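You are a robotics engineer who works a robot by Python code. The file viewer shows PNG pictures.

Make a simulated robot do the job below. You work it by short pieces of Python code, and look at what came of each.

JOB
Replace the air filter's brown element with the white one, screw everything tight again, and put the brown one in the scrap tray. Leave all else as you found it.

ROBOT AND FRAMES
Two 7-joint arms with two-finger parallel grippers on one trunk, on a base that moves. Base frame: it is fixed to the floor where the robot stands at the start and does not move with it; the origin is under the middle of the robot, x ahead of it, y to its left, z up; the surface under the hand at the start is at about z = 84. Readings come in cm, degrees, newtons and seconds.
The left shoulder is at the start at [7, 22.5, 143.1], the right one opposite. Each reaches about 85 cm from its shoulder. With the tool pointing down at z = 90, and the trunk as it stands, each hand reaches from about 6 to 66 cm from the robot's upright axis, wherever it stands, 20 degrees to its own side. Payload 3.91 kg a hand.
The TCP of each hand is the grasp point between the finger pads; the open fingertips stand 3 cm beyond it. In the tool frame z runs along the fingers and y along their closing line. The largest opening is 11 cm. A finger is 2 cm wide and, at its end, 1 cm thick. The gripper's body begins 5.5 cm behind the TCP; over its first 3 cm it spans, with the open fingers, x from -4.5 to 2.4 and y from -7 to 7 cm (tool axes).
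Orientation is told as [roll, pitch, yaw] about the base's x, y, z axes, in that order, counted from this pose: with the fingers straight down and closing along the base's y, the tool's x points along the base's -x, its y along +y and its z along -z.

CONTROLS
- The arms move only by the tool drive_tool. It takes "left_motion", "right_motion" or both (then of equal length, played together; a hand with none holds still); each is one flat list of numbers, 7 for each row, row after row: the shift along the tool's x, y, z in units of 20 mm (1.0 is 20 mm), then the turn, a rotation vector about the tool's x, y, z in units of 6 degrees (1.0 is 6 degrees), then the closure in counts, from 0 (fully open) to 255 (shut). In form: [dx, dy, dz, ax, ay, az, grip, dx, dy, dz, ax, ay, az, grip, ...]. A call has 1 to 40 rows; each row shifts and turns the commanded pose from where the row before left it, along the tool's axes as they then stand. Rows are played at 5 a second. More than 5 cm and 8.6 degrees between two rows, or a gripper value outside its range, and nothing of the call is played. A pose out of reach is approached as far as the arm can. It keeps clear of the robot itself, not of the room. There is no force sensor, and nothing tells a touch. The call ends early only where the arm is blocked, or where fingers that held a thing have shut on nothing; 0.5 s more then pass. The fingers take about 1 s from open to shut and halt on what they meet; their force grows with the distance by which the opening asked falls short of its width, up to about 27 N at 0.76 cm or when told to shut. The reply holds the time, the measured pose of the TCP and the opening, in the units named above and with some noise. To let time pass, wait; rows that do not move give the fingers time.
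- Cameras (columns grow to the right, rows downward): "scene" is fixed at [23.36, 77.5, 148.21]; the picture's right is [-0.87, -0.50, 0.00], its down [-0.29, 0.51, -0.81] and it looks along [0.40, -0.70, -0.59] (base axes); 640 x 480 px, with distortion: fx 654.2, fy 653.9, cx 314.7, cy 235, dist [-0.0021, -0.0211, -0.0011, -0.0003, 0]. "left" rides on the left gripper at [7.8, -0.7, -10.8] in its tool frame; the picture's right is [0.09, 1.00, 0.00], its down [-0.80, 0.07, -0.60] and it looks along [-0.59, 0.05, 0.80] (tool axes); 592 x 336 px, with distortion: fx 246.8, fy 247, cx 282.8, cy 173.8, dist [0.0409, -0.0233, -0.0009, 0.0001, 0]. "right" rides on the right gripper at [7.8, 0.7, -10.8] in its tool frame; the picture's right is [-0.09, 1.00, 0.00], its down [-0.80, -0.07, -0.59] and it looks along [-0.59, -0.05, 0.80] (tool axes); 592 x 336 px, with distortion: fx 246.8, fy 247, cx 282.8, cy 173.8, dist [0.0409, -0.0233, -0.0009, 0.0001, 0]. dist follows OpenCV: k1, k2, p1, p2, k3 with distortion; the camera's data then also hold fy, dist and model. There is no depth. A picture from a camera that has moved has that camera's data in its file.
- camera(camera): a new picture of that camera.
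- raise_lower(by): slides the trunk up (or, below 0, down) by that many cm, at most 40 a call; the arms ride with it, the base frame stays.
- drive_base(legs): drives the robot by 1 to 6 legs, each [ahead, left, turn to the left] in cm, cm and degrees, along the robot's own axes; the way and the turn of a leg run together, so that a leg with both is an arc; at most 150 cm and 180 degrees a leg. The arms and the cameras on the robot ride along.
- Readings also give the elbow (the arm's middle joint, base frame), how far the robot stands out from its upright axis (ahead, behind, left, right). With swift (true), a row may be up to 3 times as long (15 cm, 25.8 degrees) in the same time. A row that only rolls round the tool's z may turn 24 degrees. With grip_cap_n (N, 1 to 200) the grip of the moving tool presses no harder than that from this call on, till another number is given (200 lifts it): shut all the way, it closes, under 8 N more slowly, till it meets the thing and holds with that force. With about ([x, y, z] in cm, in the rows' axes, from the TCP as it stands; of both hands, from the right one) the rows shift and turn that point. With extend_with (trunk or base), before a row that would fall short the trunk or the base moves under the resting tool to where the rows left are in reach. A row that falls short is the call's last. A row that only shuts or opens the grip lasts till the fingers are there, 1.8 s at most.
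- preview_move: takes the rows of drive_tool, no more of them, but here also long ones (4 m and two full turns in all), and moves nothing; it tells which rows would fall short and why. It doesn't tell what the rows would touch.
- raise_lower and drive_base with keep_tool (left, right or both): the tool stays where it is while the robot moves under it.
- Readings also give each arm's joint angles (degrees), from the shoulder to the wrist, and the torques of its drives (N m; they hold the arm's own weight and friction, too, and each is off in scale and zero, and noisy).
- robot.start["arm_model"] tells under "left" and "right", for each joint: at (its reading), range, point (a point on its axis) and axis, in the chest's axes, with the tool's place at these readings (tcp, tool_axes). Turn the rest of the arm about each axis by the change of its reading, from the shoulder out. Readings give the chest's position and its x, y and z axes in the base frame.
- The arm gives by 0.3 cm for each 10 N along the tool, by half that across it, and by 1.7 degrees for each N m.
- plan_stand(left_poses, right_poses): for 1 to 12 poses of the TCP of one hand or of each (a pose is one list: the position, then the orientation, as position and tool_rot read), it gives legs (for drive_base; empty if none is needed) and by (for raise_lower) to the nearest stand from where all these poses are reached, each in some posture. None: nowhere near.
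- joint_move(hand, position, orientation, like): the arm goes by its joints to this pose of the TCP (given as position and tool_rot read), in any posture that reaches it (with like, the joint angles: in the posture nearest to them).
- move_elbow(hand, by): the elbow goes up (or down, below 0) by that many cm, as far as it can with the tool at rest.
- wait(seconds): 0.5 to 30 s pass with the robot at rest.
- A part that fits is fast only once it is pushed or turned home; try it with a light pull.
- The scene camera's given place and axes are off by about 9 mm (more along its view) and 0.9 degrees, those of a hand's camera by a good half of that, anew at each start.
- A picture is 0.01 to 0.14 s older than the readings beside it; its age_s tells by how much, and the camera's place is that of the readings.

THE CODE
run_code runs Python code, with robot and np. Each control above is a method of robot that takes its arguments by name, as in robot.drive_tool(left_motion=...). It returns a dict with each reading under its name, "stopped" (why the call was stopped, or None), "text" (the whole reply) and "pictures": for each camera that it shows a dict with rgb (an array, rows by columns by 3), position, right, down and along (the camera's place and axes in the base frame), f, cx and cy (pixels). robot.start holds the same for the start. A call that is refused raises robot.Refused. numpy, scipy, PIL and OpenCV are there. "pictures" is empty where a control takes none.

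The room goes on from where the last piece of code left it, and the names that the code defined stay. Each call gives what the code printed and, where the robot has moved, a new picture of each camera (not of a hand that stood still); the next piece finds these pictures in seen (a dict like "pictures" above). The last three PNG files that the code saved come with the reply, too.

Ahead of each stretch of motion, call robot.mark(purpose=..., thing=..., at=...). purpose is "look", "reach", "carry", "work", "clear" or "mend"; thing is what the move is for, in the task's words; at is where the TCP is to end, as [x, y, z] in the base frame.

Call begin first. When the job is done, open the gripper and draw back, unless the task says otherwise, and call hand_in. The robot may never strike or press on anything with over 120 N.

Request:
begin()

```text
The code runs in /workdir/runs/start0.
clock: 0.0
left_position: [38.53, 33.48, 108.07]
left_tool_rot: [-0.1, 0.1, 0.1]
left_grip_width: 11.02
left_joint angles: [-51.1, 119.1, 23.4, 117.5, -54.4, 2.3, 136.7]
left_joint torques: [11.17, 5.19, 6.43, -0.51, -0.05, -0.01, -0.06]
left_elbow: [20.2, 48.39, 151.29]
right_position: [36.82, -7.23, 106.77]
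right_tool_rot: [-0.1, 0.1, 0.0]
right_grip_width: 11.0
right_joint angles: [-5.7, -0.7, -24.1, 118.8, -7.3, -114.0, 30.6]
right_joint torques: [6.29, -3.62, -0.57, 8.05, -0.03, 0.01, -0.04]
right_elbow: [5.72, -21.14, 113.12]
trunk travel left (down, up): [-92.6, 1.4]
robot x, y, heading: [0.03, 0.23, 0.1]
stands out: [43.8, 26.5, 56.6, 28.3]
chest position: [0.41, 0.24, 143.15]
chest axes: [[1.0, 0.0, -0.0029], [0.0, 1.0, -0.0015], [0.0029, 0.0015, 1.0]]
at 0 s; pictures: scene, right, left
```

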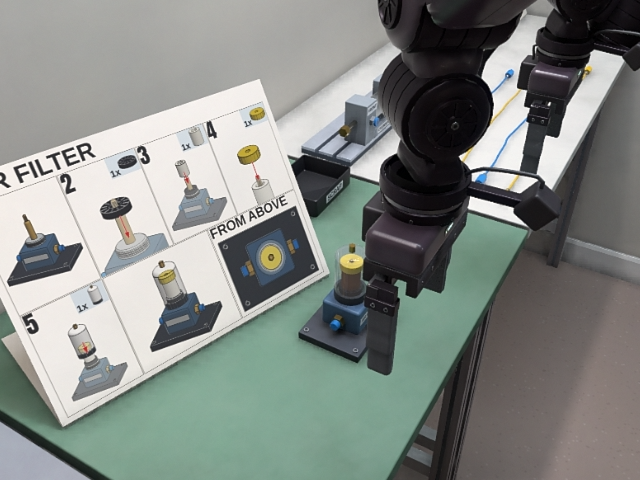

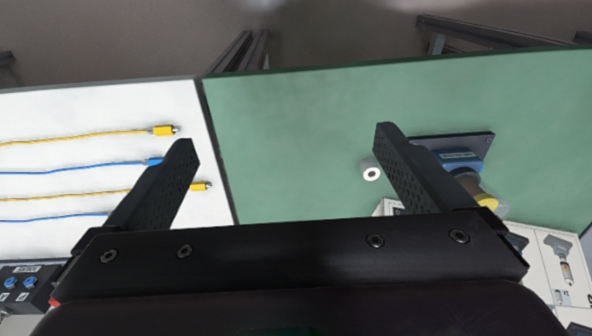

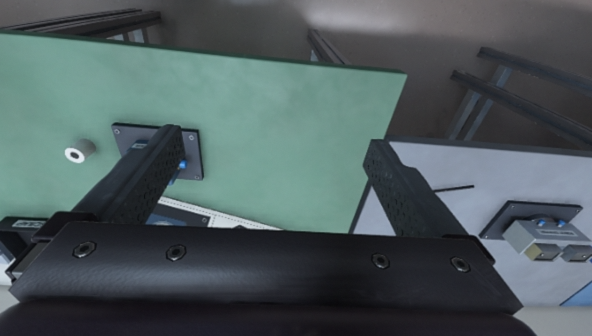

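```python
from PIL import Image
import cv2
print(robot.start.keys())
P=robot.start['pictures']
for k,v in P.items():
    print(k,{a:b for a,b in v.items() if a!='rgb'})
print(robot.start['arm_model'])
def crop(img,box,s,name):
    im=Image.fromarray(img).crop(box); im=im.resize((int(im.width*s),int(im.height*s)),Image.LANCZOS); im.save(name)
crop(P['scene']['rgb'],(0,70,340,430),3.4,'a.png')
crop(P['scene']['rgb'],(280,220,420,380),7,'b.png')
crop(P['right']['rgb'],(340,100,592,336),4.5,'c.png')
```

```text
dict_keys(['stopped', 'text', 'clock', 'left_position', 'left_tool_rot', 'left_grip_width', 'left_joint angles', 'left_joint torques', 'left_elbow', 'right_position', 'right_tool_rot', 'right_grip_width', 'right_joint angles', 'right_joint torques', 'right_elbow', 'trunk travel left (down, up)', 'robot x, y, heading', 'stands out', 'chest position', 'chest axes', 'pictures', 'arm_model'])
scene {'position': array([ 23.36,  77.5 , 148.21]), 'right': array([-0.8673, -0.4978,  0.    ]), 'down': array([-0.2949,  0.5137, -0.8057]), 'along': array([ 0.4011, -0.6988, -0.5923]), 'f': 654.2, 'cx': 314.7, 'cy': 235.0, 'fy': 653.9, 'dist': array([-0.0021, -0.0211, -0.0011, -0.0003,  0.    ]), 'model': 'radial', 'age_s': 0.1}
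right {'position': array([ 29.2 ,  -6.54, 117.67]), 'right': array([8.660e-02, 9.962e-01, 1.000e-04]), 'down': array([ 0.8021, -0.0697,  0.5931]), 'along': array([ 0.5908, -0.0513, -0.8052]), 'f': 246.8, 'cx': 282.8, 'cy': 173.8, 'fy': 247.0, 'dist': array([ 0.0409, -0.0233, -0.0009,  0.0001,  0.    ]), 'model': 'radial', 'age_s': 0.021}
left {'position': array([ 30.78,  32.88, 118.95]), 'right': array([-8.780e-02,  9.961e-01, -9.000e-04]), 'down': array([0.8019, 0.0712, 0.5932]), 'along': array([ 0.5909,  0.0513, -0.8051]), 'f': 246.8, 'cx': 282.8, 'cy': 173.8, 'fy': 247.0, 'dist': array([ 0.0409, -0.0233, -0.0009,  0.0001,  0.    ]), 'model': 'radial', 'age_s': 0.041}
{'left': {'at': [-51.07, 119.15, 23.41, 117.55, -54.36, 2.32, 136.73], 'range': [[-66.0, 170.0], [-23.0, 147.0], [-147.0, 147.0], [2.0, 144.0], [-84.0, 84.0], [-115.0, 115.0], [-172.0, 172.0]], 'point': [[6.59, 15.28, 0.06], [6.59, 22.28, 0.07], [9.99, 30.14, 2.85], [19.63, 48.09, 8.34], [37.53, 33.08, -8.11], [37.78, 33.3, -15.61], [37.81, 33.31, -21.11]], 'axis': [[0.0, -1.0, -0.0015], [0.6306, 0.0012, -0.7761], [-0.378, -0.8729, -0.3085], [-0.3715, 0.4482, -0.8131], [-0.7274, -0.6848, -0.0451], [-0.6854, 0.7282, -0.002], [-0.0048, -0.0017, 1.0]], 'slides': [False, False, False, False, False, False, False], 'tcp': [37.88, 33.33, -34.61], 'tool_axes': [[-1.0, 0.0001, -0.0048], [0.0001, 1.0, 0.0017], [0.0048, 0.0017, -1.0]]}, 'right': {'at': [-5.65, -0.69, -24.14, 118.81, -7.28, -114.0, 30.63], 'range': [[-66.0, 170.0], [-23.0, 147.0], [-147.0, 147.0], [2.0, 144.0], [-84.0, 84.0], [-115.0, 115.0], [-172.0, 172.0]], 'point': [[6.59, -15.72, 0.01], [6.59, -22.72, 0.0], [5.73, -22.59, -8.95], [5.54, -21.49, -30.02], [30.26, -11.04, -20.21], [36.14, -7.56, -17.13], [36.17, -7.55, -22.63]], 'axis': [[0.0, -1.0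, -0.0015], [-0.9954, -0.0001, 0.0956], [-0.0956, 0.0136, -0.9953], [0.406, -0.9124, -0.0515], [0.3542, 0.2091, -0.9115], [0.5095, -0.8605, 0.0006], [0.0046, 0.002, -1.0]], 'slides': [False, False, False, False, False, False, False], 'tcp': [36.23, -7.52, -36.13], 'tool_axes': [[-1.0, 0.0, -0.0046], [0.0, 1.0, 0.002], [0.0046, 0.002, -1.0]]}}
at 0 s; pictures: a.png, b.png, c.png
```

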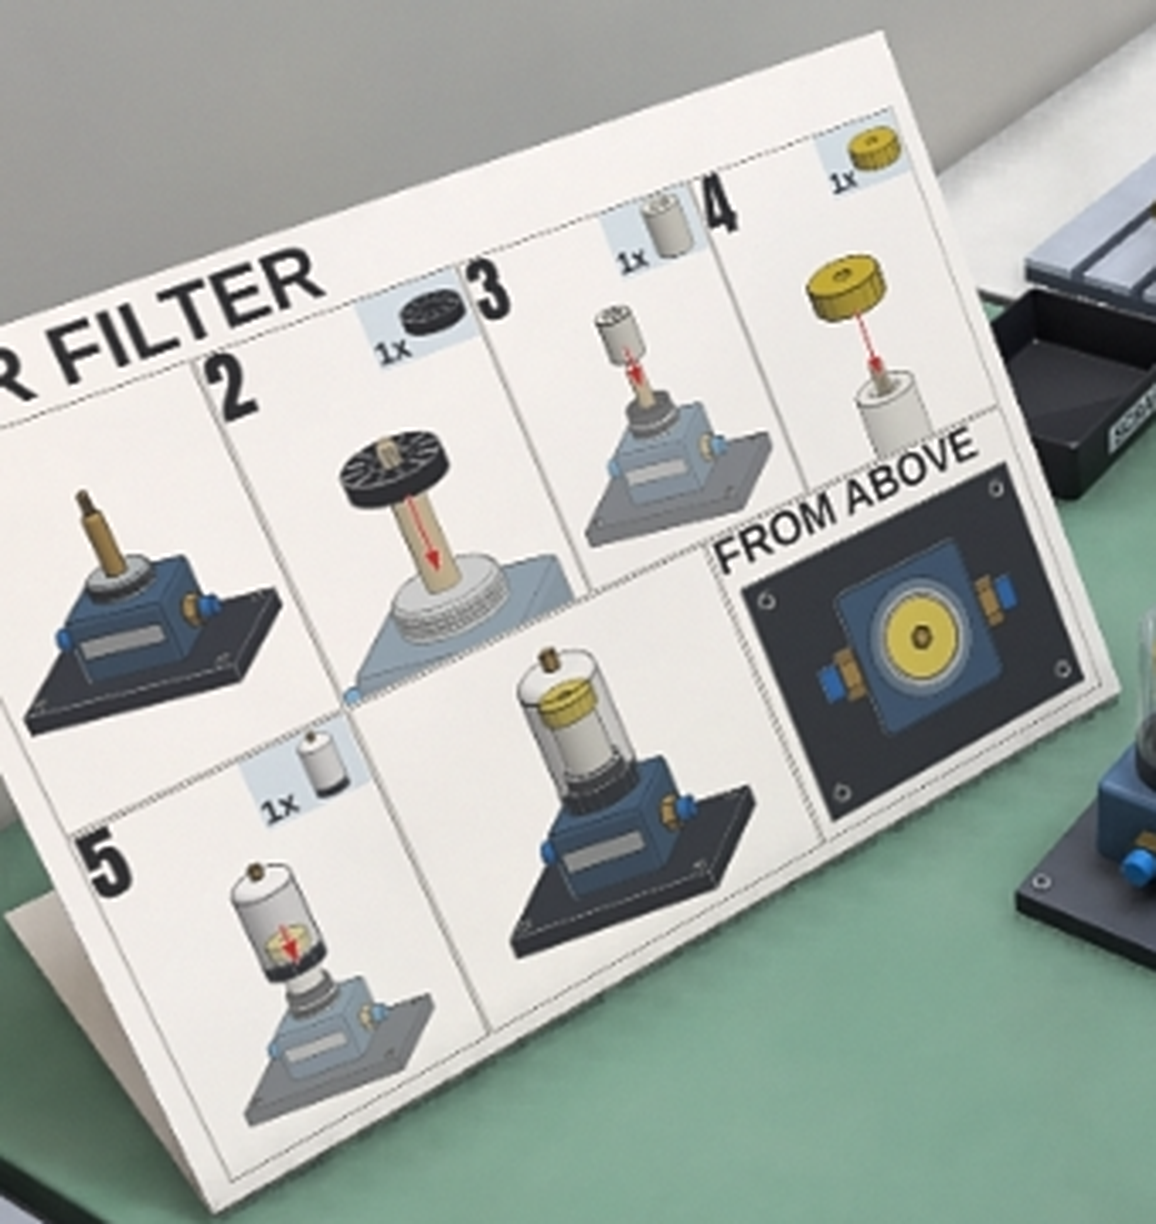

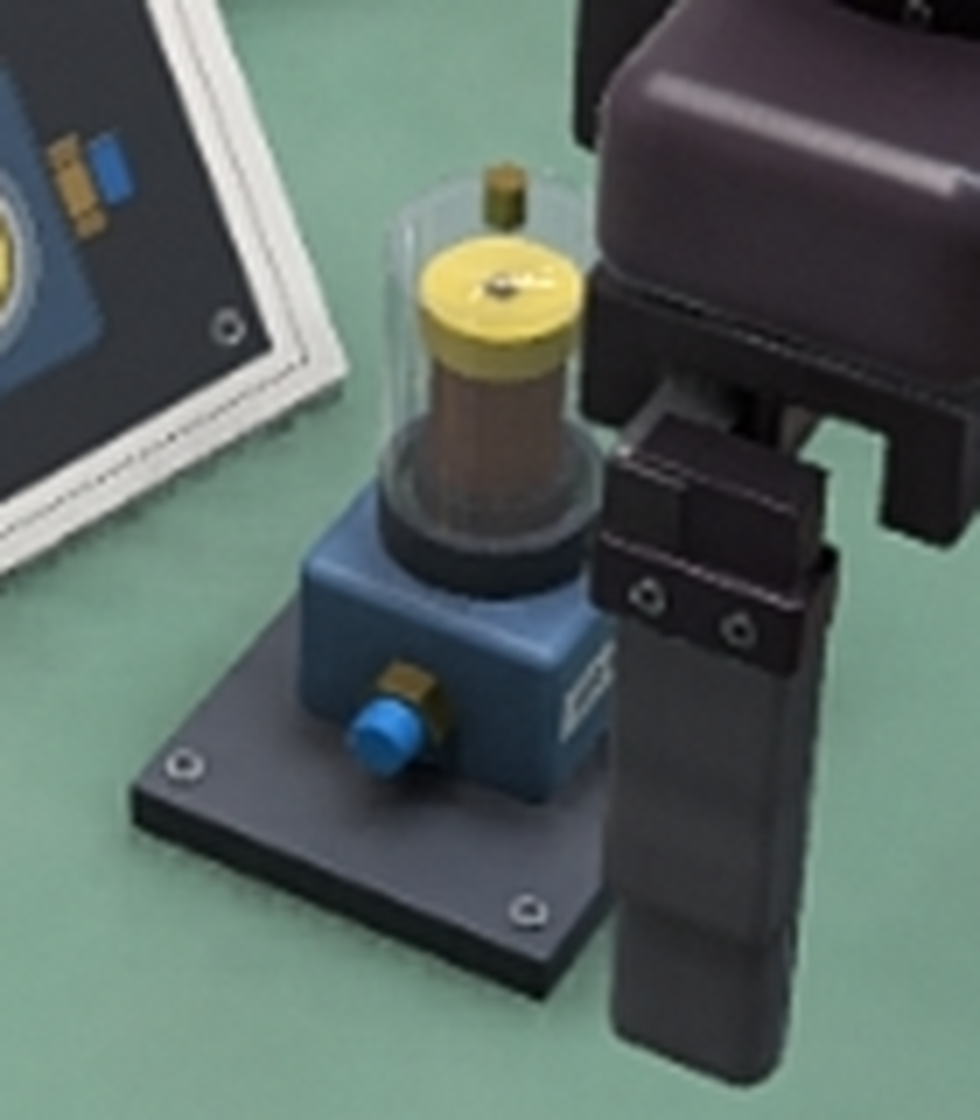

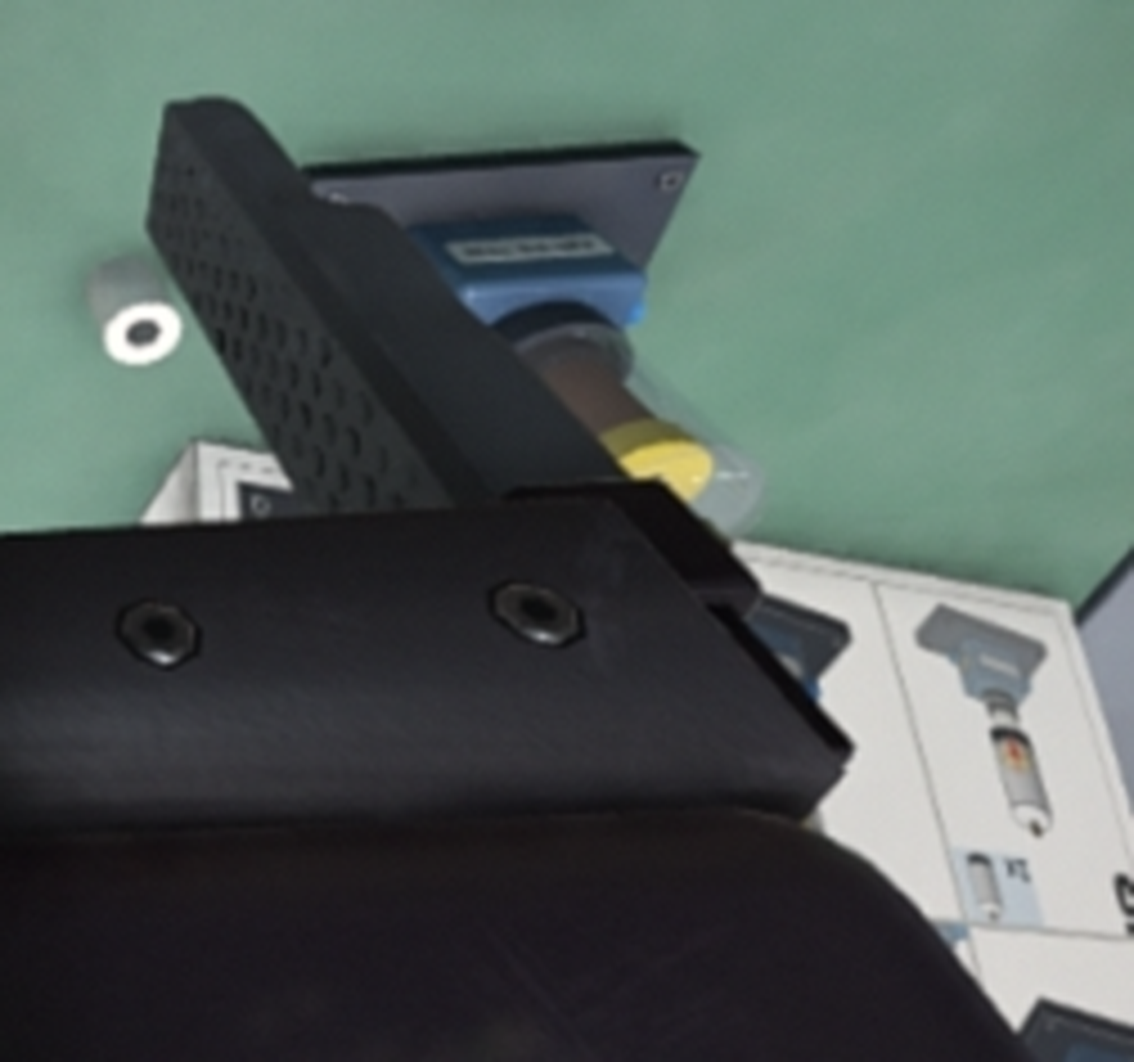

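```python
from scipy.spatial.transform import Rotation as Rot
def K(c): return np.array([[c['f'],0,c['cx']],[0,c.get('fy',c['f']),c['cy']],[0,0,1.]])
def RC(c):
    M=np.array([c['right'],c['down'],c['along']],float)
    u,s,vt=np.linalg.svd(M); return u@vt
def ray(c,u,v):
    p=cv2.undistortPoints(np.array([[[u,v]]],float),K(c),np.array(c['dist'],float))[0,0]
    d=RC(c).T@np.array([p[0],p[1],1]); return np.array(c['position'],float),d/np.linalg.norm(d)
def onz(c,u,v,z):
    o,d=ray(c,u,v); return o+d*(z-o[2])/d[2]
def proj(c,X):
    X=np.atleast_2d(np.array(X,float)); Y=(X-c['position'])@RC(c).T
    return cv2.projectPoints(Y,np.zeros(3),np.zeros(3),K(c),np.array(c['dist'],float))[0][:,0]
def tri(obs):
    A=np.zeros((3,3));b=np.zeros(3);R=[]
    for c,u,v in obs:
        o,d=ray(c,u,v);M=np.eye(3)-np.outer(d,d);A+=M;b+=M@o;R.append((o,M))
    X=np.linalg.solve(A,b); return X,[float(np.linalg.norm(M@(X-o))) for o,M in R]
np.set_printoptions(precision=2,suppress=True,linewidth=150)
def gcrop(img,box,s,name,step=10,pts=None):
    im=Image.fromarray(img).crop(box); im=im.resize((int(im.width*s),int(im.height*s)),Image.BICUBIC)
    a=np.array(im).copy()
    for u in range((box[0]//step+1)*step,box[2],step):
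        x=int((u-box[0]+.5)*s); cv2.line(a,(x,0),(x,8),(255,0,0),1); cv2.putText(a,str(u),(x-12,20),0,0.4,(255,0,0),1)
    for v in range((box[1]//step+1)*step,box[3],step):
        y=int((v-box[1]+.5)*s); cv2.line(a,(0,y),(8,y),(255,0,0),1); cv2.putText(a,str(v),(10,y+4),0,0.4,(255,0,0),1)
    if pts is not None:
        for u,v in pts: cv2.circle(a,(int((u-box[0]+.5)*s),int((v-box[1]+.5)*s)),1,(255,0,255),-1)
    Image.fromarray(a).save(name)
def avg(cam,n=6):
    L=[robot.camera(camera=cam)['pictures'][cam] for i in range(n)]
    c=dict(L[-1]); c['rgb']=np.mean([l['rgb'].astype(float) for l in L],0).round().astype(np.uint8)
    for k in ('position','right','down','along'): c[k]=np.mean([l[k] for l in L],0)
    return c
S0=avg('scene');L0=avg('left');R0=avg('right')
gcrop(L0['rgb'],(50,100,230,220),6,'a.png')
gcrop(R0['rgb'],(345,115,525,235),6,'b.png')
gcrop(S0['rgb'],(260,140,400,380),5,'c.png')
```

```text
at 0 s; pictures: a.png, b.png, c.png
```

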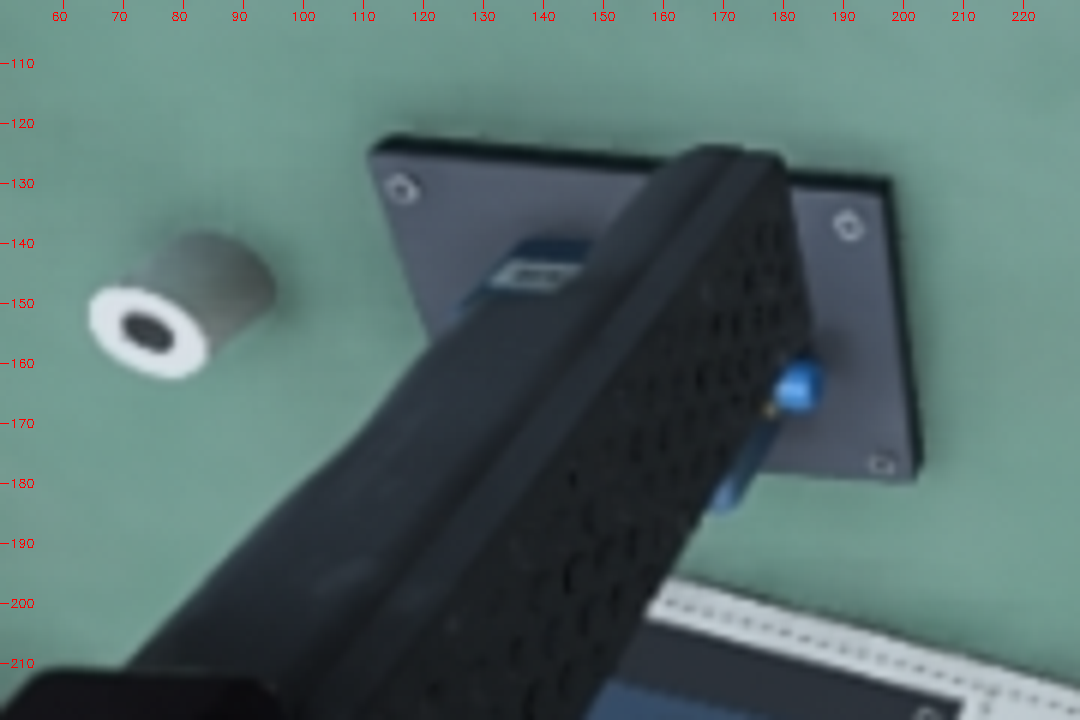

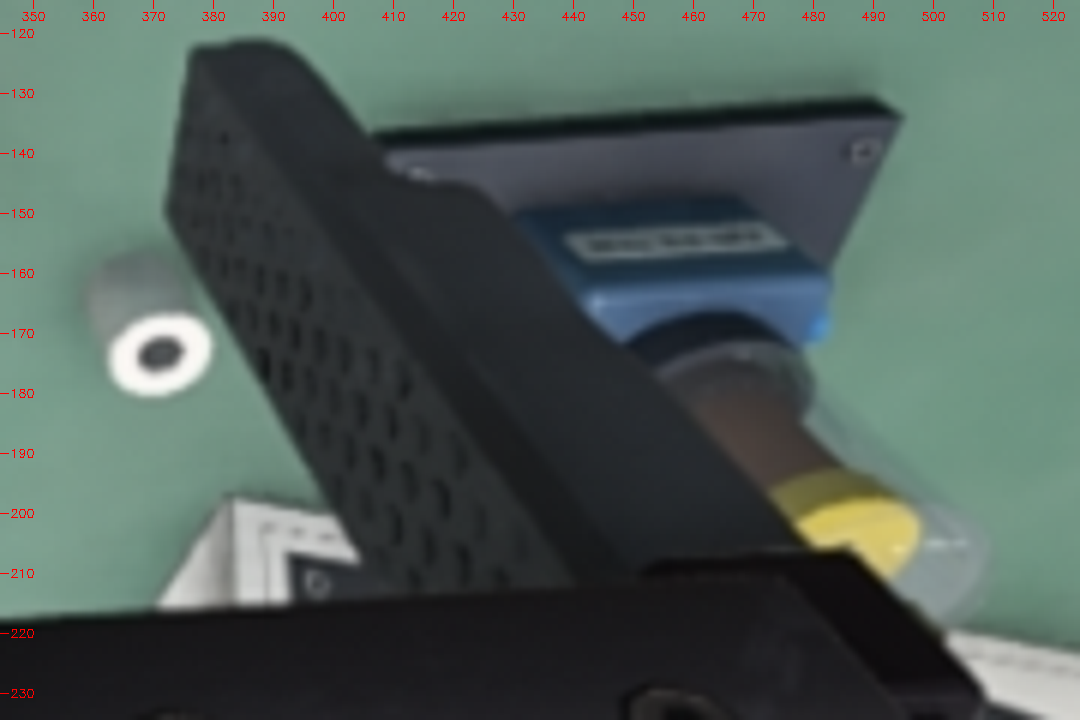

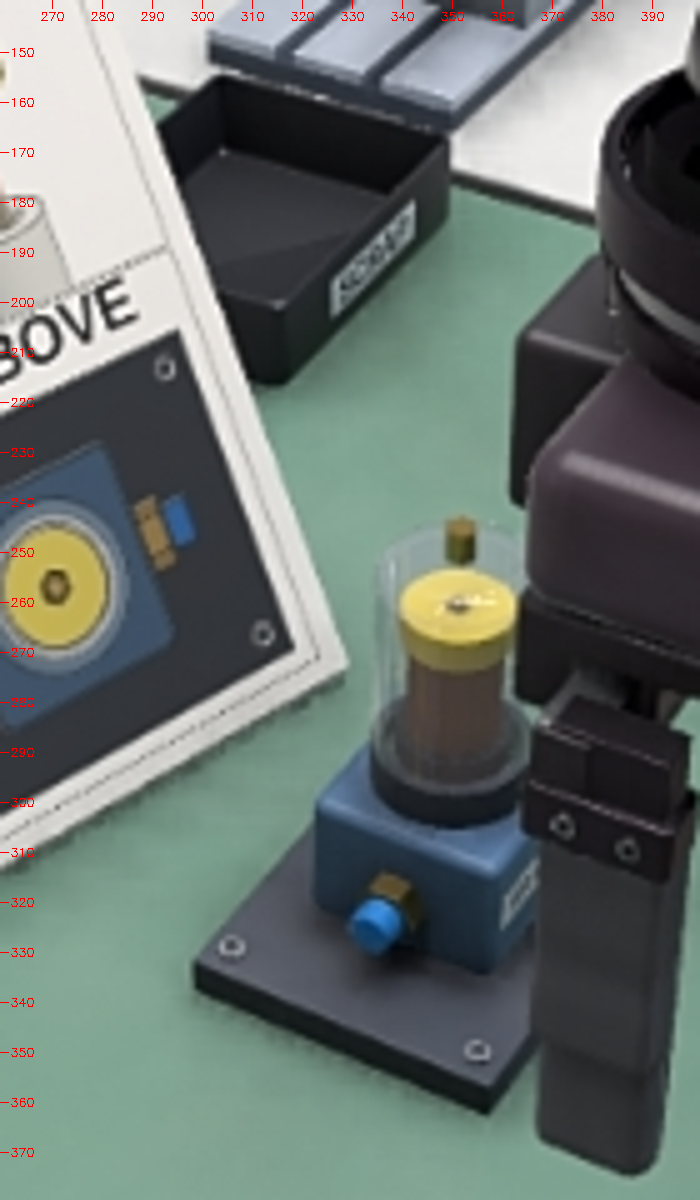

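```python
print('A',tri([(L0,190.7,137),(R0,488.5,139.6),(S0,355,349.6)]),tri([(L0,190.7,137),(R0,488.5,139.6)]))
print('B',tri([(L0,196.3,176.8),(S0,305.8,328.6)]))
print('C',tri([(L0,116.3,131),(R0,414.3,144.5)]))
print('W',tri([(L0,74.2,154.8),(R0,371.1,173.4)]))
print('Y',tri([(S0,351.2,260.6),(R0,486,206)]))
for n,(u,v) in dict(A=(190.7,137),B=(196.3,176.8),C=(116.3,131)).items(): print(n,onz(L0,u,v,85))
for n,(u,v) in dict(A=(355,349.6),B=(305.8,328.6)).items(): print(n,onz(S0,u,v,85))
print('board',onz(S0,329,273,84),onz(S0,63,427,84),onz(R0,383.5,197,84),onz(S0,2,339,84))
print('tray',[onz(S0,u,v,z) for u,v,z in [(315,216,84),(349,181,84),(315,200,87.5),(349,166,87.5),(304,155,87.5)]])
print('table',[onz(S0,u,v,84) for u,v in [(530,230),(391,479)]], onz(L0,407,73,84),onz(R0,202,78,84))
for z in range(100,125,4): print(onz(S0,260,79,z))
```

```text
A (array([49.32, 21.44, 85.23]), [0.9711042146731227, 0.2830325592131588, 0.9358522851670609]) (array([48.99, 20.92, 86.35]), [0.19672665371165593, 0.19672665371166345])
B (array([58.07, 20.14, 83.36]), [0.7418799409975287, 0.7418799409975322])
C (array([48.81, 10.68, 86.56]), [0.2664174152897805, 0.26641741528979024])
W (array([52.34,  4.65, 88.11]), [0.3058798140524203, 0.30587981405241665])
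Y (array([52.85, 16.78, 94.78]), [0.24887516417332756, 0.24887516417334002])
A [49.98 20.38 85.  ]
B [57.66 20.31 85.  ]
C [50.    9.51 85.  ]
A [48.86 22.41 85.  ]
B [56.47 22.26 85.  ]
board [60.03  9.2  84.  ] [73.56 49.98 84.  ] [60.68  9.   84.  ] [91.88 43.8  84.  ]
tray [array([69.55, -3.08, 84.  ]), array([ 69.76, -16.2 ,  84.  ]), array([69.4 , -2.81, 87.5 ]), array([ 69.64, -15.73,  87.5 ]), array([ 78.85, -15.14,  87.5 ])]
table [array([ 36.25, -17.42,  84.  ]), array([36.97, 36.91, 84.  ])] [38.3  50.19 84.  ] [ 37.5  -17.87  84.  ]
[ 88.87 -16.42 100.  ]
[ 83.44  -8.62 104.  ]
[ 78.    -0.83 108.  ]
[ 72.57   6.96 112.  ]
[ 67.13  14.75 116.  ]
[ 61.69  22.54 120.  ]
[ 56.26  30.34 124.  ]
at 0 s; pictures: none, as the robot has not moved
```

```python
R0m=np.diag([-1.,1,-1])
def Rm(rpy): return Rot.from_euler('xyz',rpy,degrees=True).as_matrix()@R0m
def tryit(f,**k):
    try:
        r=f(**k); print(r['text']); return r
    except robot.Refused as e: print('REF',e)
tryit(robot.plan_stand,left_poses=[[53,16,95,0,0,0],[53,16,110,0,0,0]],right_poses=[[53,16,94,0,0,0],[53,16,104,0,0,0],[52.5,4.6,88,0,0,0],[74,-9.5,89,0,0,0]])
tryit(robot.plan_stand,left_poses=[[53,16,95,0,0,0],[53,16,110,0,0,0]],right_poses=[[53,16,94,0,0,0],[53,16,104,0,0,0],[52.5,4.6,88,0,0,0],[74,-9.5,89,0,-25,0]])
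tryit(robot.plan_stand,left_poses=[[53,16,95,0,0,0],[53,16,110,0,0,0]],right_poses=[[53,16,94,0,0,0],[53,16,104,0,0,0],[52.5,4.6,88,0,0,0]])
```

```text
legs: [[7.5, 0.0, 0.0], [0.0, 0.0, 15.0]]
by: -30.0
legs: [[7.5, 7.5, 0.0]]
by: -30.0
legs: [[7.5, 15.0, 0.0]]
by: -10.0
at 0 s; pictures: scene
```

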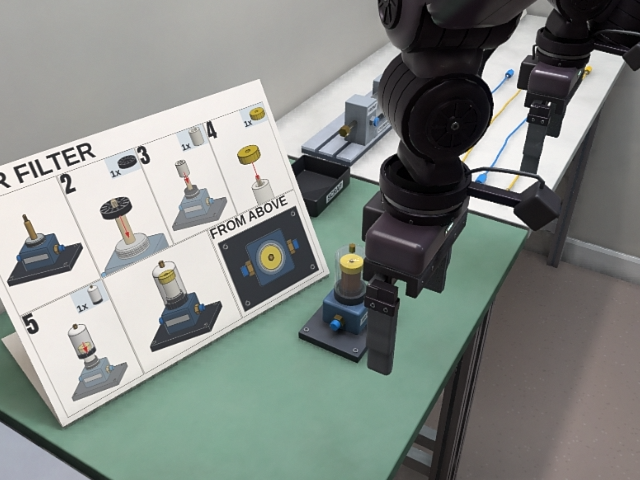

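```python
from scipy.optimize import least_squares
AM=robot.start['arm_model']
def fk(h,q):
    m=AM[h];R=np.eye(3);t=np.zeros(3);pts=[]
    for i in range(7):
        p=np.array(m['point'][i]);a=np.array(m['axis'][i]);a=a/np.linalg.norm(a)
        pts.append(R@p+t)
        Ri=Rot.from_rotvec(a*np.radians(q[i]-m['at'][i])).as_matrix()
        t=R@(p-Ri@p)+t;R=R@Ri
    return R@np.array(m['tcp'])+t,R@np.array(m['tool_axes']).T,pts
def fkw(h,r):
    C=np.array(r['chest axes']).T;p,R,pts=fk(h,r[h+'_joint angles'])
    return C@p+r['chest position'],C@R
print(fkw('left',robot.start),fkw('right',robot.start))
def ik(h,p,R,chest,head=0,q0=None,n=8):
    Cz=Rot.from_euler('z',head,degrees=True).as_matrix()
    pl=Cz.T@(np.array(p,float)-chest);Rl=Cz.T@R
    rg=np.array(AM[h]['range'],float);rg[6]=[-400,400];best=None;rs=np.random.RandomState(0)
    def f(q):
        a,B,_=fk(h,q);mg=np.minimum(q-rg[:,0],rg[:,1]-q)[:6]
        return np.r_[a-pl,20*Rot.from_matrix(B.T@Rl).as_rotvec(),0.002*np.maximum(0,35-mg)]
    for i in range(n):
        x=np.array(q0 if q0 is not None else AM[h]['at']) if i==0 else rs.uniform(rg[:,0],rg[:,1])
        s=least_squares(f,x,bounds=(rg[:,0],rg[:,1]),max_nfev=60)
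        if best is None or s.cost<best.cost: best=s
    return best.x,np.linalg.norm(best.fun[:6])
for ch in ([0.4,0.2,143],[0.4,0.2,123],[5,5,123],[7,7,123],[7,7,133]):
    print(ch)
    for h,p,o in [('right',[53,16,93],[0,0,0]),('right',[53,16,103],[0,0,0]),('right',[52.5,4.6,88],[0,0,0]),('right',[74,-10,89],[0,0,0]),('right',[74,-10,89],[0,-25,0]),('left',[53,16,95],[0,0,0])]:
        q,e=ik(h,p,Rm(o),np.array(ch),n=1);print('  ',h,p,o,q.round(0),round(e,2))
```

```text
(array([ 38.18,  33.57, 108.36]), array([[-1., -0.,  0.],
       [-0.,  1.,  0.],
       [-0.,  0., -1.]])) (array([ 36.51,  -7.35, 106.9 ]), array([[-1., -0.,  0.],
       [-0.,  1.,  0.],
       [-0.,  0., -1.]]))
[0.4, 0.2, 143]
   right [53, 16, 93] [0, 0, 0] [ 43. -23. -37.  27. -28. -67.  69.] 2.54
   right [53, 16, 103] [0, 0, 0] [ 51. -23. -33.  32. -58. -75.  95.] 1.79
   right [52.5, 4.6, 88] [0, 0, 0] [ 37. -14. -32.  32. -24. -69.  56.] 0.0
   right [74, -10, 89] [0, 0, 0] [ 56.  -9.  -6.   7.  -0. -50.  11.] 8.31
   right [74, -10, 89] [0, -25, 0] [ 53.  -9. -16.   7.  -0. -32.  18.] 4.04
   left [53, 16, 95] [0, 0, 0] [-66. 147.  24. 104. -21.   5. 155.] 12.17
[0.4, 0.2, 123]
   right [53, 16, 93] [0, 0, 0] [  37.  -23.  -41.   66.   22. -105.   24.] 3.13
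   right [53, 16, 103] [0, 0, 0] [  48.  -23.  -44.   69.   37. -115.   13.] 3.69
   right [52.5, 4.6, 88] [0, 0, 0] [  31.  -14.  -34.   72.   25. -107.   13.] 0.0
   right [74, -10, 89] [0, 0, 0] [ 73. -10.  -3.   7.  -0. -75.  11.] 2.71
   right [74, -10, 89] [0, -25, 0] [ 56.   1. -25.  39. -32. -64.  51.] 0.0
   left [53, 16, 95] [0, 0, 0] [-66. 147.  53.  96. -60.  17. 152.] 2.28
[5, 5, 123]
   right [53, 16, 93] [0, 0, 0] [  33.  -19.  -42.   75.   25. -114.   21.] 0.0
   right [53, 16, 103] [0, 0, 0] [  34.  -23.  -34.   83.    5. -115.   36.] 3.95
   right [52.5, 4.6, 88] [0, 0, 0] [  22.   -5.  -37.   90.   25. -113.   12.] 0.0
   right [74, -10, 89] [0, 0, 0] [ 61.  -4.  -3.  28. -20. -89.  24.] 0.0
   right [74, -10, 89] [0, -25, 0] [ 42.   6. -16.  62. -39. -74.  51.] 0.0
   left [53, 16, 95] [0, 0, 0] [-66. 147.  57. 106. -59.  13. 162.] 2.84
[7, 7, 123]
   right [53, 16, 93] [0, 0, 0] [  25.  -19.  -35.   84.    0. -115.   39.] 0.17
   right [53, 16, 103] [0, 0, 0] [  28.  -21.  -34.   93.    0. -115.   39.] 5.07
   right [52.5, 4.6, 88] [0, 0, 0] [  18.   -1.  -36.   97.   23. -114.   13.] 0.0
   right [74, -10, 89] [0, 0, 0] [ 58.  -1.   1.  34. -45. -92.  45.] 0.0
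   right [74, -10, 89] [0, -25, 0] [ 36.   6. -10.  70. -37. -78.  44.] 0.0
   left [53, 16, 95] [0, 0, 0] [-66. 147.  58. 110. -59.  12. 166.] 3.29
[7, 7, 133]
   right [53, 16, 93] [0, 0, 0] [  22.  -15.  -41.   75.   18. -102.   25.] 0.0
   right [53, 16, 103] [0, 0, 0] [  25.  -19.  -35.   84.    0. -115.   39.] 0.17
   right [52.5, 4.6, 88] [0, 0, 0] [ 12.  -4. -33.  85.  24. -98.  10.] 0.0
   right [74, -10, 89] [0, 0, 0] [ 56.  -4.  -4.  21.  -5. -77.  10.] 0.0
   right [74, -10, 89] [0, -25, 0] [ 33.   6. -17.  59. -19. -64.  33.] 0.0
   left [53, 16, 95] [0, 0, 0] [-66. 147.  41. 112. -37.   4. 164.] 7.02
at 0 s; pictures: none, as the robot has not moved
```

```python
def iks(h,p,R,chest,head=0,n=16):
    Cz=Rot.from_euler('z',head,degrees=True).as_matrix()
    pl=Cz.T@(np.array(p,float)-chest);Rl=Cz.T@R
    rg=np.array(AM[h]['range'],float);rg[6]=[-200,200];out=[];rs=np.random.RandomState(0)
    def f(q):
        a,B,_=fk(h,q);mg=np.minimum(q-rg[:,0],rg[:,1]-q)[:6]
        return np.r_[a-pl,20*Rot.from_matrix(B.T@Rl).as_rotvec(),0.004*np.maximum(0,35-mg)]
    for i in range(n):
        s=least_squares(f,rs.uniform(rg[:,0],rg[:,1]),bounds=(rg[:,0],rg[:,1]),max_nfev=60)
        if np.linalg.norm(s.fun[:6])<0.1: out.append((np.minimum(s.x-rg[:,0],rg[:,1]-s.x)[:6].min(),s.x))
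    return sorted(out,key=lambda a:-a[0])
for ch in ([0.4,0.2,143],[0.4,0.2,130]):
    for m,q in iks('left',[53,16,95],Rm([0,0,0]),np.array(ch)): print(ch,round(m),q.round(0),(fk('left',q)[2][3]+ch).round(0))
def rows_to(p0,R0_,p1,R1,g,n):
    out=[];rv=Rot.from_matrix(R0_.T@R1).as_rotvec();R=R0_
    for i in range(n):
        out+=list(R.T@(np.array(p1)-p0)/n/2)+list(np.degrees(rv)/n/6)+[g];R=R@Rot.from_rotvec(rv/n).as_matrix()
    return [float(x) for x in out]
st=robot.start
for tgt in ([53,16,106],[53,16,95]):
  tryit(robot.preview_move,left_motion=rows_to(np.array(st['left_position']),Rm(st['left_tool_rot']),tgt,Rm([0,0,-90]),0,12))
tryit(robot.preview_move,right_motion=rows_to(np.array(st['right_position']),Rm(st['right_tool_rot']),[53,16,100],Rm([0,0,0]),0,12))
```

```text
[0.4, 0.2, 143] 22 [ 21.  -1.  -1.  69. -51. -90.  52.] [ 20.  22. 116.]
[0.4, 0.2, 143] 22 [ 21.  -1.  -1.  69. -51. -90.  52.] [ 20.  22. 116.]
[0.4, 0.2, 143] 22 [ 21.  -1.  -1.  69. -51. -90.  52.] [ 20.  22. 116.]
[0.4, 0.2, 143] 21 [ 16.  -2.  -8.  75.  -1. -92.   9.] [ 17.  21. 115.]
[0.4, 0.2, 130] 3 [ 111.   17. -144.   88.  -44.   22. -200.] [ 35.  30. 139.]
[0.4, 0.2, 130] 3 [ 111.   17. -144.   88.  -44.   22. -200.] [ 35.  30. 139.]
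[0.4, 0.2, 130] 3 [  22.    2.  -16.   91.   21. -112.   -6.] [ 20.  23. 103.]
[0.4, 0.2, 130] 3 [  22.    2.  -16.   91.   21. -112.   -6.] [ 20.  23. 103.]
[0.4, 0.2, 130] 3 [  22.    2.  -16.   91.   21. -112.   -6.] [ 20.  23. 103.]
[0.4, 0.2, 130] 3 [  22.    2.  -16.   91.   21. -112.   -6.] [ 20.  23. 103.]
left hand would fall short: row 8, 9, 10, 11, 12 (row 8: joint 1, 2 at its end (1 is at the shoulder); short by 1.0 cm and 4.0 degrees; another posture of the arm reaches the last pose; with extend_with the robot looks for a place from which the rows are in reach)
left hand would fall short: row 6, 7, 8, 9, 10, 11, 12 (row 6: joint 1, 2 at its end (1 is at the shoulder); short by 2.2 cm and 7.0 degrees; another posture of the arm reaches the last pose; with extend_with the robot looks for a place from which the rows are in reach)
right hand would fall short: row 5, 7, 8, 9, 10, 11, 12 (row 5: the arm would meet the robot's body; short by 0.9 cm and 0.0 degrees; no clear posture reaches the last pose from here; it does with the base 7.1 cm ahead and 7.1 to the left; it does with the tool turned by [11.0, -11.0, 0.0] degrees about the base axes; with extend_with the robot looks for a place from which the rows are in reach)
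at 0 s; pictures: scene
```

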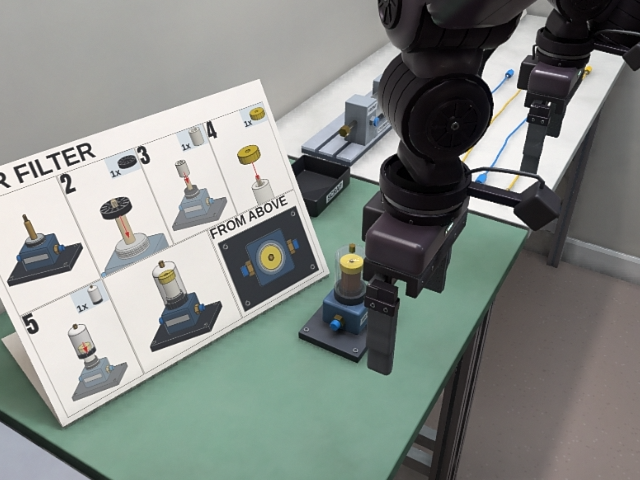

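```python
ch=np.array(st['chest position'])
for tgt,yaw in (([42,14,106],0),([42,14,106],-90),([40,25,106],0)):
    q1,e=ik('left',tgt,Rm([0,0,yaw]),ch,q0=[10,0,-10,100,0,-110,0],n=1);print(tgt,yaw,q1.round(0),e)
    q0=np.array(st['left_joint angles'])
    for s in np.linspace(0,1,6):
        p,R,pts=fk('left',q0+(q1-q0)*s);print('   ',(p+ch).round(0),R[:,2].round(2),(pts[3]+ch).round(0))
print('legs',onz(L0,312,30,0),onz(L0,157,13,0),onz(R0,248,32,0),onz(R0,420,17,0),onz(R0,300,0,0),onz(L0,200,0,0),onz(L0,200,0,25))
for c in ([6.4,10.2,143],[6.4,13.2,143],[7.4,15.2,143]):
    print(c)
    for h,p,o in [('right',[53,16,93],[0,0,0]),('right',[53,16,103],[0,0,0]),('right',[52.5,4.6,88],[0,0,0]),('right',[73,-9,89],[0,0,0]),('right',[73,-9,89],[0,-15,0]),('left',[53,16,95],[0,0,0]),('left',[53,16,105],[0,0,0]),('left',[50,32,90],[0,0,0])]:
        q,e=ik(h,p,Rm(o),np.array(c),q0=[10,0,-10,100,0,-110,0],n=1);print('  ',h,p,o,q.round(0),round(e,2))
# reach as it would be from the base at [6,13]
b=np.array([6,13,0])
for tgt in ([53,16,104],[53,16,93],[52.5,4.6,88],[73,-9,89],[73,-9,95]):
    tryit(robot.preview_move,right_motion=rows_to(np.array(st['right_position']),Rm(st['right_tool_rot']),np.array(tgt)-b,Rm([0,0,0]),0,12))
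```

```text
[42, 14, 106] 0 [   2.    6.  -21.  112.   18. -113.    4.] 0.00042130696972970087
    [ 38.  34. 109.] [ 0.  0. -1.] [ 20.  48. 151.]
    [ 45.  39. 109.] [ 0.46  0.04 -0.89] [ 11.  52. 145.]
    [ 47.  44. 109.] [ 0.64  0.27 -0.72] [  5.  51. 135.]
    [ 46.  43. 105.] [ 0.52  0.46 -0.72] [  3.  46. 125.]
    [ 44.  32. 102.] [ 0.26  0.37 -0.89] [  5.  37. 117.]
    [ 42.  14. 106.] [ 0. -0. -1.] [ 10.  25. 113.]
[42, 14, 106] -90 [   2.    6.  -21.  112.   18. -113.  -86.] 0.0004212280764261044
    [ 38.  34. 109.] [ 0.  0. -1.] [ 20.  48. 151.]
    [ 45.  39. 109.] [ 0.46  0.04 -0.89] [ 11.  52. 145.]
    [ 47.  44. 109.] [ 0.64  0.27 -0.72] [  5.  51. 135.]
    [ 46.  43. 105.] [ 0.52  0.46 -0.72] [  3.  46. 125.]
    [ 44.  32. 102.] [ 0.26  0.37 -0.89] [  5.  37. 117.]
    [ 42.  14. 106.] [ 0. -0. -1.] [ 10.  25. 113.]
[40, 25, 106] 0 [  -5.    8.   -3.  118.   19. -113.  -14.] 0.0004177267556017403
    [ 38.  34. 109.] [ 0.  0. -1.] [ 20.  48. 151.]
    [ 46.  38. 110.] [ 0.49  0.02 -0.87] [ 11.  52. 145.]
    [ 49.  44. 112.] [ 0.7   0.27 -0.66] [  5.  52. 136.]
    [ 47.  46. 111.] [ 0.56  0.52 -0.64] [  2.  46. 126.]
    [ 43.  40. 107.] [ 0.26  0.46 -0.85] [  2.  38. 118.]
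    [ 40.  25. 106.] [ 0.  0. -1.] [  6.  26. 113.]
legs [43.21 46.04  0.  ] [ 43.09 -16.67   0.  ] [ 41.99 -22.06   0.  ] [43.08 47.16 -0.  ] [33.2  -0.22  0.  ] [37.2   0.91  0.  ] [35.85  7.63 25.  ]
[6.4, 10.2, 143]
   right [53, 16, 93] [0, 0, 0] [ 28. -10. -32.  56. -50. -81.  83.] 0.0
   right [53, 16, 103] [0, 0, 0] [  21.  -12.  -40.   78.   23. -103.   19.] 0.0
   right [52.5, 4.6, 88] [0, 0, 0] [ 17.   1. -25.  66. -42. -78.  65.] 0.0
   right [73, -9, 89] [0, 0, 0] [ 55.  -3.  -2.   7.  -0. -58.   3.] 2.69
   right [73, -9, 89] [0, -15, 0] [ 47.  -1.  -8.  19.  -6. -51.  12.] 0.0
   left [53, 16, 95] [0, 0, 0] [  9.  -4. -25.  83.  12. -93.  13.] 0.0
   left [53, 16, 105] [0, 0, 0] [  15.    0.  -31.   95.   24. -110.    7.] 0.0
   left [50, 32, 90] [0, 0, 0] [ -1.   1.   2.  88. -15. -87.  14.] 0.0
[6.4, 13.2, 143]
   right [53, 16, 93] [0, 0, 0] [ 24.  -8. -28.  61. -51. -84.  80.] 0.0
   right [53, 16, 103] [0, 0, 0] [  19.   -8.  -39.   83.   25. -104.   15.] 0.0
   right [52.5, 4.6, 88] [0, 0, 0] [ 11.   1. -19.  72. -29. -81.  47.] 0.0
   right [73, -9, 89] [0, 0, 0] [ 55.  -0.  -0.   7.  -0. -58.   1.] 2.62
   right [73, -9, 89] [0, -15, 0] [ 46.   1.  -5.  21.  -6. -51.   8.] 0.0
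   left [53, 16, 95] [0, 0, 0] [ 11.  -5. -26.  80.   3. -93.  23.] 0.0
   left [53, 16, 105] [0, 0, 0] [  17.   -2.  -34.   92.   25. -109.   10.] 0.0
   left [50, 32, 90] [0, 0, 0] [  4.   4.  -0.  83. -51. -85.  51.] 0.0
[7.4, 15.2, 143]
   right [53, 16, 93] [0, 0, 0] [ 16.  -7. -25.  71. -39. -88.  65.] 0.0
   right [53, 16, 103] [0, 0, 0] [  17.   -5.  -39.   87.   26. -106.   13.] 0.0
   right [52.5, 4.6, 88] [0, 0, 0] [ 12.   5. -18.  72. -47. -79.  63.] 0.0
   right [73, -9, 89] [0, 0, 0] [ 55.   1.   1.   7.  -0. -59.  -1.] 1.96
   right [73, -9, 89] [0, -15, 0] [ 41.   5.  -8.  28. -13. -54.  16.] 0.0
   left [53, 16, 95] [0, 0, 0] [ 11.  -6. -29.  80.   3. -93.  27.] 0.0
   left [53, 16, 105] [0, 0, 0] [  17.   -3.  -37.   92.   25. -109.   12.] 0.0
   left [50, 32, 90] [0, 0, 0] [  2.   4.  -3.  85. -51. -85.  54.] 0.0
right hand would fall short: row 10 (row 10: the arm would meet the robot's body; short by 1.0 cm and 0.0 degrees; another posture of the arm reaches the last pose; with extend_with the robot looks for a place from which the rows are in reach)
right hand would fall short: row 11, 12 (row 11: the arm would meet the robot's body; short by 0.4 cm and 0.0 degrees; another posture of the arm reaches the last pose; with extend_with the robot looks for a place from which the rows are in reach)
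every row is in reach
right hand would fall short: row 11, 12 (row 11: the arm is stretched; short by 0.5 cm and 0.0 degrees; the last pose is in reach with the trunk moved by -10.0 cm; with extend_with the robot looks for a place from which the rows are in reach)
right hand would fall short: row 2, 3, 4, 5, 6, 7, 8, 9, 10, 11, 12 (row 2: the arm would meet the robot's body; short by 0.5 cm and 0.0 degrees; the last pose is in reach with the trunk moved by -5.0 cm; with extend_with the robot looks for a place from which the rows are in reach)
at 0 s; pictures: scene
```

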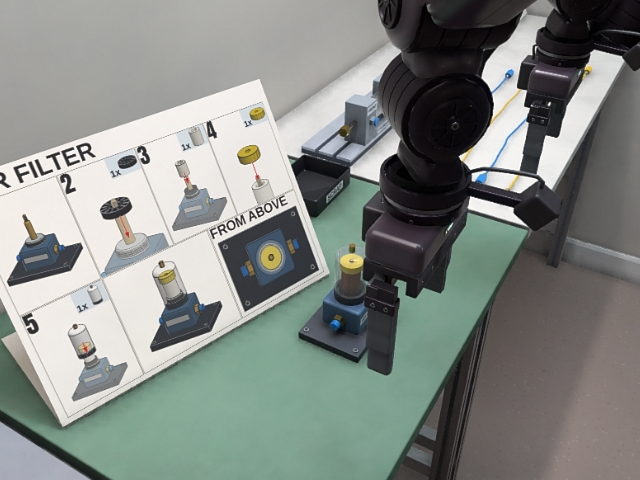

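```python
def path_rows(p0,R_,wps,g):
    out=[];p=np.array(p0,float);R=R_
    for q,o,n in wps:
        out+=rows_to(p,R,q,Rm(o),g,n);p=np.array(q,float);R=Rm(o)
    return out
for x in (47,50):
  for y in (-6,-3,0,3,6):
    rows=path_rows(st['right_position'],Rm(st['right_tool_rot']),[([x,y,101],[0,0,0],8),([x,y,93],[0,0,0],4),([x,y,101],[0,0,0],4),([x,y,105],[0,0,0],2)],0)
    print(x,y,robot.preview_move(right_motion=rows)['text'][:150])
rows=path_rows(st['right_position'],Rm(st['right_tool_rot']),[([47,-4,96],[0,0,-120],16),([47,-4,96],[0,0,30],10),([47,-4,96],[0,0,180],10)],0)
print(robot.preview_move(right_motion=rows)['text'][:250])
```

```text
47 -6 every row is in reach
47 -3 every row is in reach
47 0 right hand would fall short: row 8 (row 8: the arm would meet the robot's body; short by 0.4 cm and 0.0 degrees; another posture of the arm reaches th
47 3 right hand would fall short: row 7, 8 (row 7: the arm would meet the robot's body; short by 0.7 cm and 0.0 degrees; another posture of the arm reaches
47 6 right hand would fall short: row 6, 8, 9, 10, 11, 12, 14, 15, 16, 17, 18 (row 6: the arm would meet the robot's body; short by 0.8 cm and 0.0 degrees;
50 -6 every row is in reach
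50 -3 right hand would fall short: row 18 (row 18: the arm would meet the robot's body; short by 1.0 cm and 0.0 degrees; another posture of the arm reaches 
50 0 right hand would fall short: row 7, 8 (row 7: the arm would meet the robot's body; short by 1.0 cm and 0.0 degrees; another posture of the arm reaches
50 3 right hand would fall short: row 6, 8, 10, 11, 12, 14, 15, 16, 17, 18 (row 6: the arm would meet the robot's body; short by 1.1 cm and 0.0 degrees; an
50 6 right hand would fall short: row 6, 7, 8 (row 6: the arm would meet the robot's body; short by 2.5 cm and 0.0 degrees; another posture of the arm reac
right hand would fall short: row 36 (row 36: the arm would meet the robot's body; short by 0.0 cm and 11.0 degrees; another posture of the arm reaches the last pose; with extend_with the robot looks for a place from which the rows are in reach)
at 0 s; pictures: scene
```

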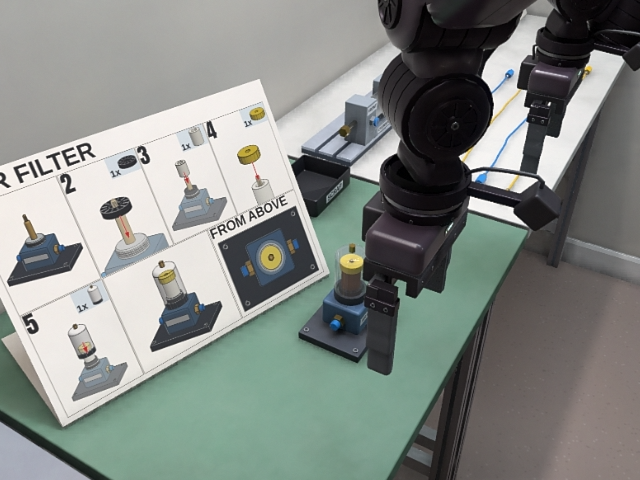

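```python
q1,e=ik('left',[41,15,106],Rm([0,0,-45]),ch,q0=[10,0,-10,100,0,-110,0],n=1);print(q1,e)
robot.mark(purpose='reach',thing="air filter's bowl",at=[41,15,106])
r=tryit(robot.joint_move,hand='left',position=[41,15,106],orientation=[0,0,-45],like=[float(x) for x in q1])
if r:
    last=r
    L1=avg('left');S1=avg('scene');R1=avg('right')
```

```text
[  -0.17    7.16  -19.72  114.36   17.79 -112.88  -41.6 ] 0.00042074582935988755
REF it found no way there; nothing moved
at 0 s; pictures: scene
```

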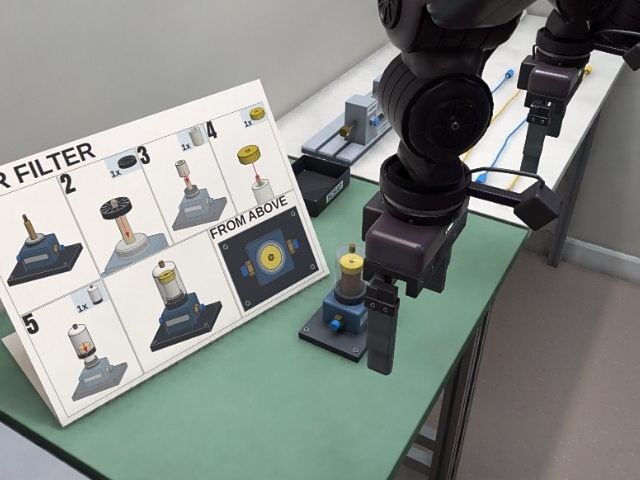

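```python
q0=np.array(st['left_joint angles']);p0=fk('left',q0)[0]+ch
for tgt in ([41,15,106],[41,18,105],[41,22,105],[42,25,104],[42,20,103],[42,28,105]):
  for sd in ([10,0,-10,100,0,-110,0],[10,20,-20,100,-30,-100,0]):
    q1,e=ik('left',tgt,Rm([0,0,-45]),ch,q0=sd,n=1)
    ps=np.array([fk('left',q0+(q1-q0)*s)[0]+ch for s in np.linspace(0,1,30)])
    d=np.array(tgt)-p0;t=np.clip((ps-p0)@d/(d@d),0,1)
    print(tgt,q1.round(0),'sink',round(tgt[2]-ps[:,2].min(),1),'dev',np.linalg.norm(ps-p0-t[:,None]*d,axis=1).max().round(1))
```

```text
[41, 15, 106] [  -0.    7.  -20.  114.   18. -113.  -42.] sink 3.2 dev 13.3
[41, 15, 106] [  -0.    7.  -20.  114.   18. -113.  -42.] sink 3.2 dev 13.3
[41, 18, 105] [  -2.    7.  -15.  114.   19. -111.  -47.] sink 2.2 dev 14.1
[41, 18, 105] [  -2.    7.  -15.  114.   19. -111.  -47.] sink 2.2 dev 14.1
[41, 22, 105] [  -4.    7.   -9.  115.   19. -111.  -54.] sink 1.2 dev 15.6
[41, 22, 105] [  -4.    7.   -9.  115.   19. -111.  -54.] sink 1.2 dev 15.6
[42, 25, 104] [  -3.    7.   -4.  112.   21. -110.  -60.] sink 0.7 dev 18.0
[42, 25, 104] [  -3.    7.   -4.  112.   21. -110.  -60.] sink 0.7 dev 18.0
[42, 20, 103] [  -2.    7.  -12.  110.   21. -108.  -52.] sink 1.5 dev 15.8
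[42, 20, 103] [  -2.    7.  -12.  110.   21. -108.  -52.] sink 1.5 dev 15.8
[42, 28, 105] [  -2.    7.    1.  112.   20. -111.  -64.] sink 0.3 dev 19.7
[42, 28, 105] [  -2.    7.    1.  112.   20. -111.  -64.] sink 0.3 dev 19.7
at 0 s; pictures: none, as the robot has not moved
```

```python
q1,e=ik('left',[42,21,105],Rm([0,0,-45]),ch,q0=[10,0,-10,100,0,-110,0],n=1);print(q1,e)
robot.mark(purpose='reach',thing="air filter's bowl",at=[42,21,105])
r=tryit(robot.joint_move,hand='left',position=[42,21,105],orientation=[0,0,-45],like=[float(x) for x in q1])
if r:
    last=r
    L1=avg('left');S1=avg('scene');R1=avg('right')
```

```text
[  -1.56    7.09  -10.06  112.85   19.11 -111.27  -52.58] 0.0003991205495079784
clock: 2.6
left_position: [41.7, 39.11, 103.6]
left_tool_rot: [18.1, -26.4, -19.7]
left_grip_width: 11.02
left_joint angles: [-32.6, 71.2, 5.3, 119.4, -37.2, -41.7, 72.7]
left_joint torques: [5.12, 9.32, 7.7, 4.42, 0.8, -0.07, -0.02]
left_elbow: [3.81, 50.96, 133.94]
right_position: [36.93, -7.09, 106.82]
right_tool_rot: [-0.1, 0.1, 0.0]
right_grip_width: 11.0
right_joint angles: [-5.5, -0.8, -24.0, 118.5, -7.3, -114.0, 30.5]
right_joint torques: [6.12, -2.99, -0.62, 8.27, -0.03, -0.03, -0.03]
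right_elbow: [5.96, -20.95, 113.09]
trunk travel left (down, up): [-92.6, 1.4]
robot x, y, heading: [0.03, 0.23, 0.1]
stands out: [45.1, 26.5, 58.8, 28.3]
chest position: [0.26, 0.24, 143.17]
chest axes: [[1.0, -0.0001, -0.0027], [0.0001, 1.0, -0.0019], [0.0027, 0.0019, 1.0]]
stopped (right hand): the arm was blocked (arm near the robot's body); the commanded pose is now the measured one
at 3 s; pictures: scene, left
```

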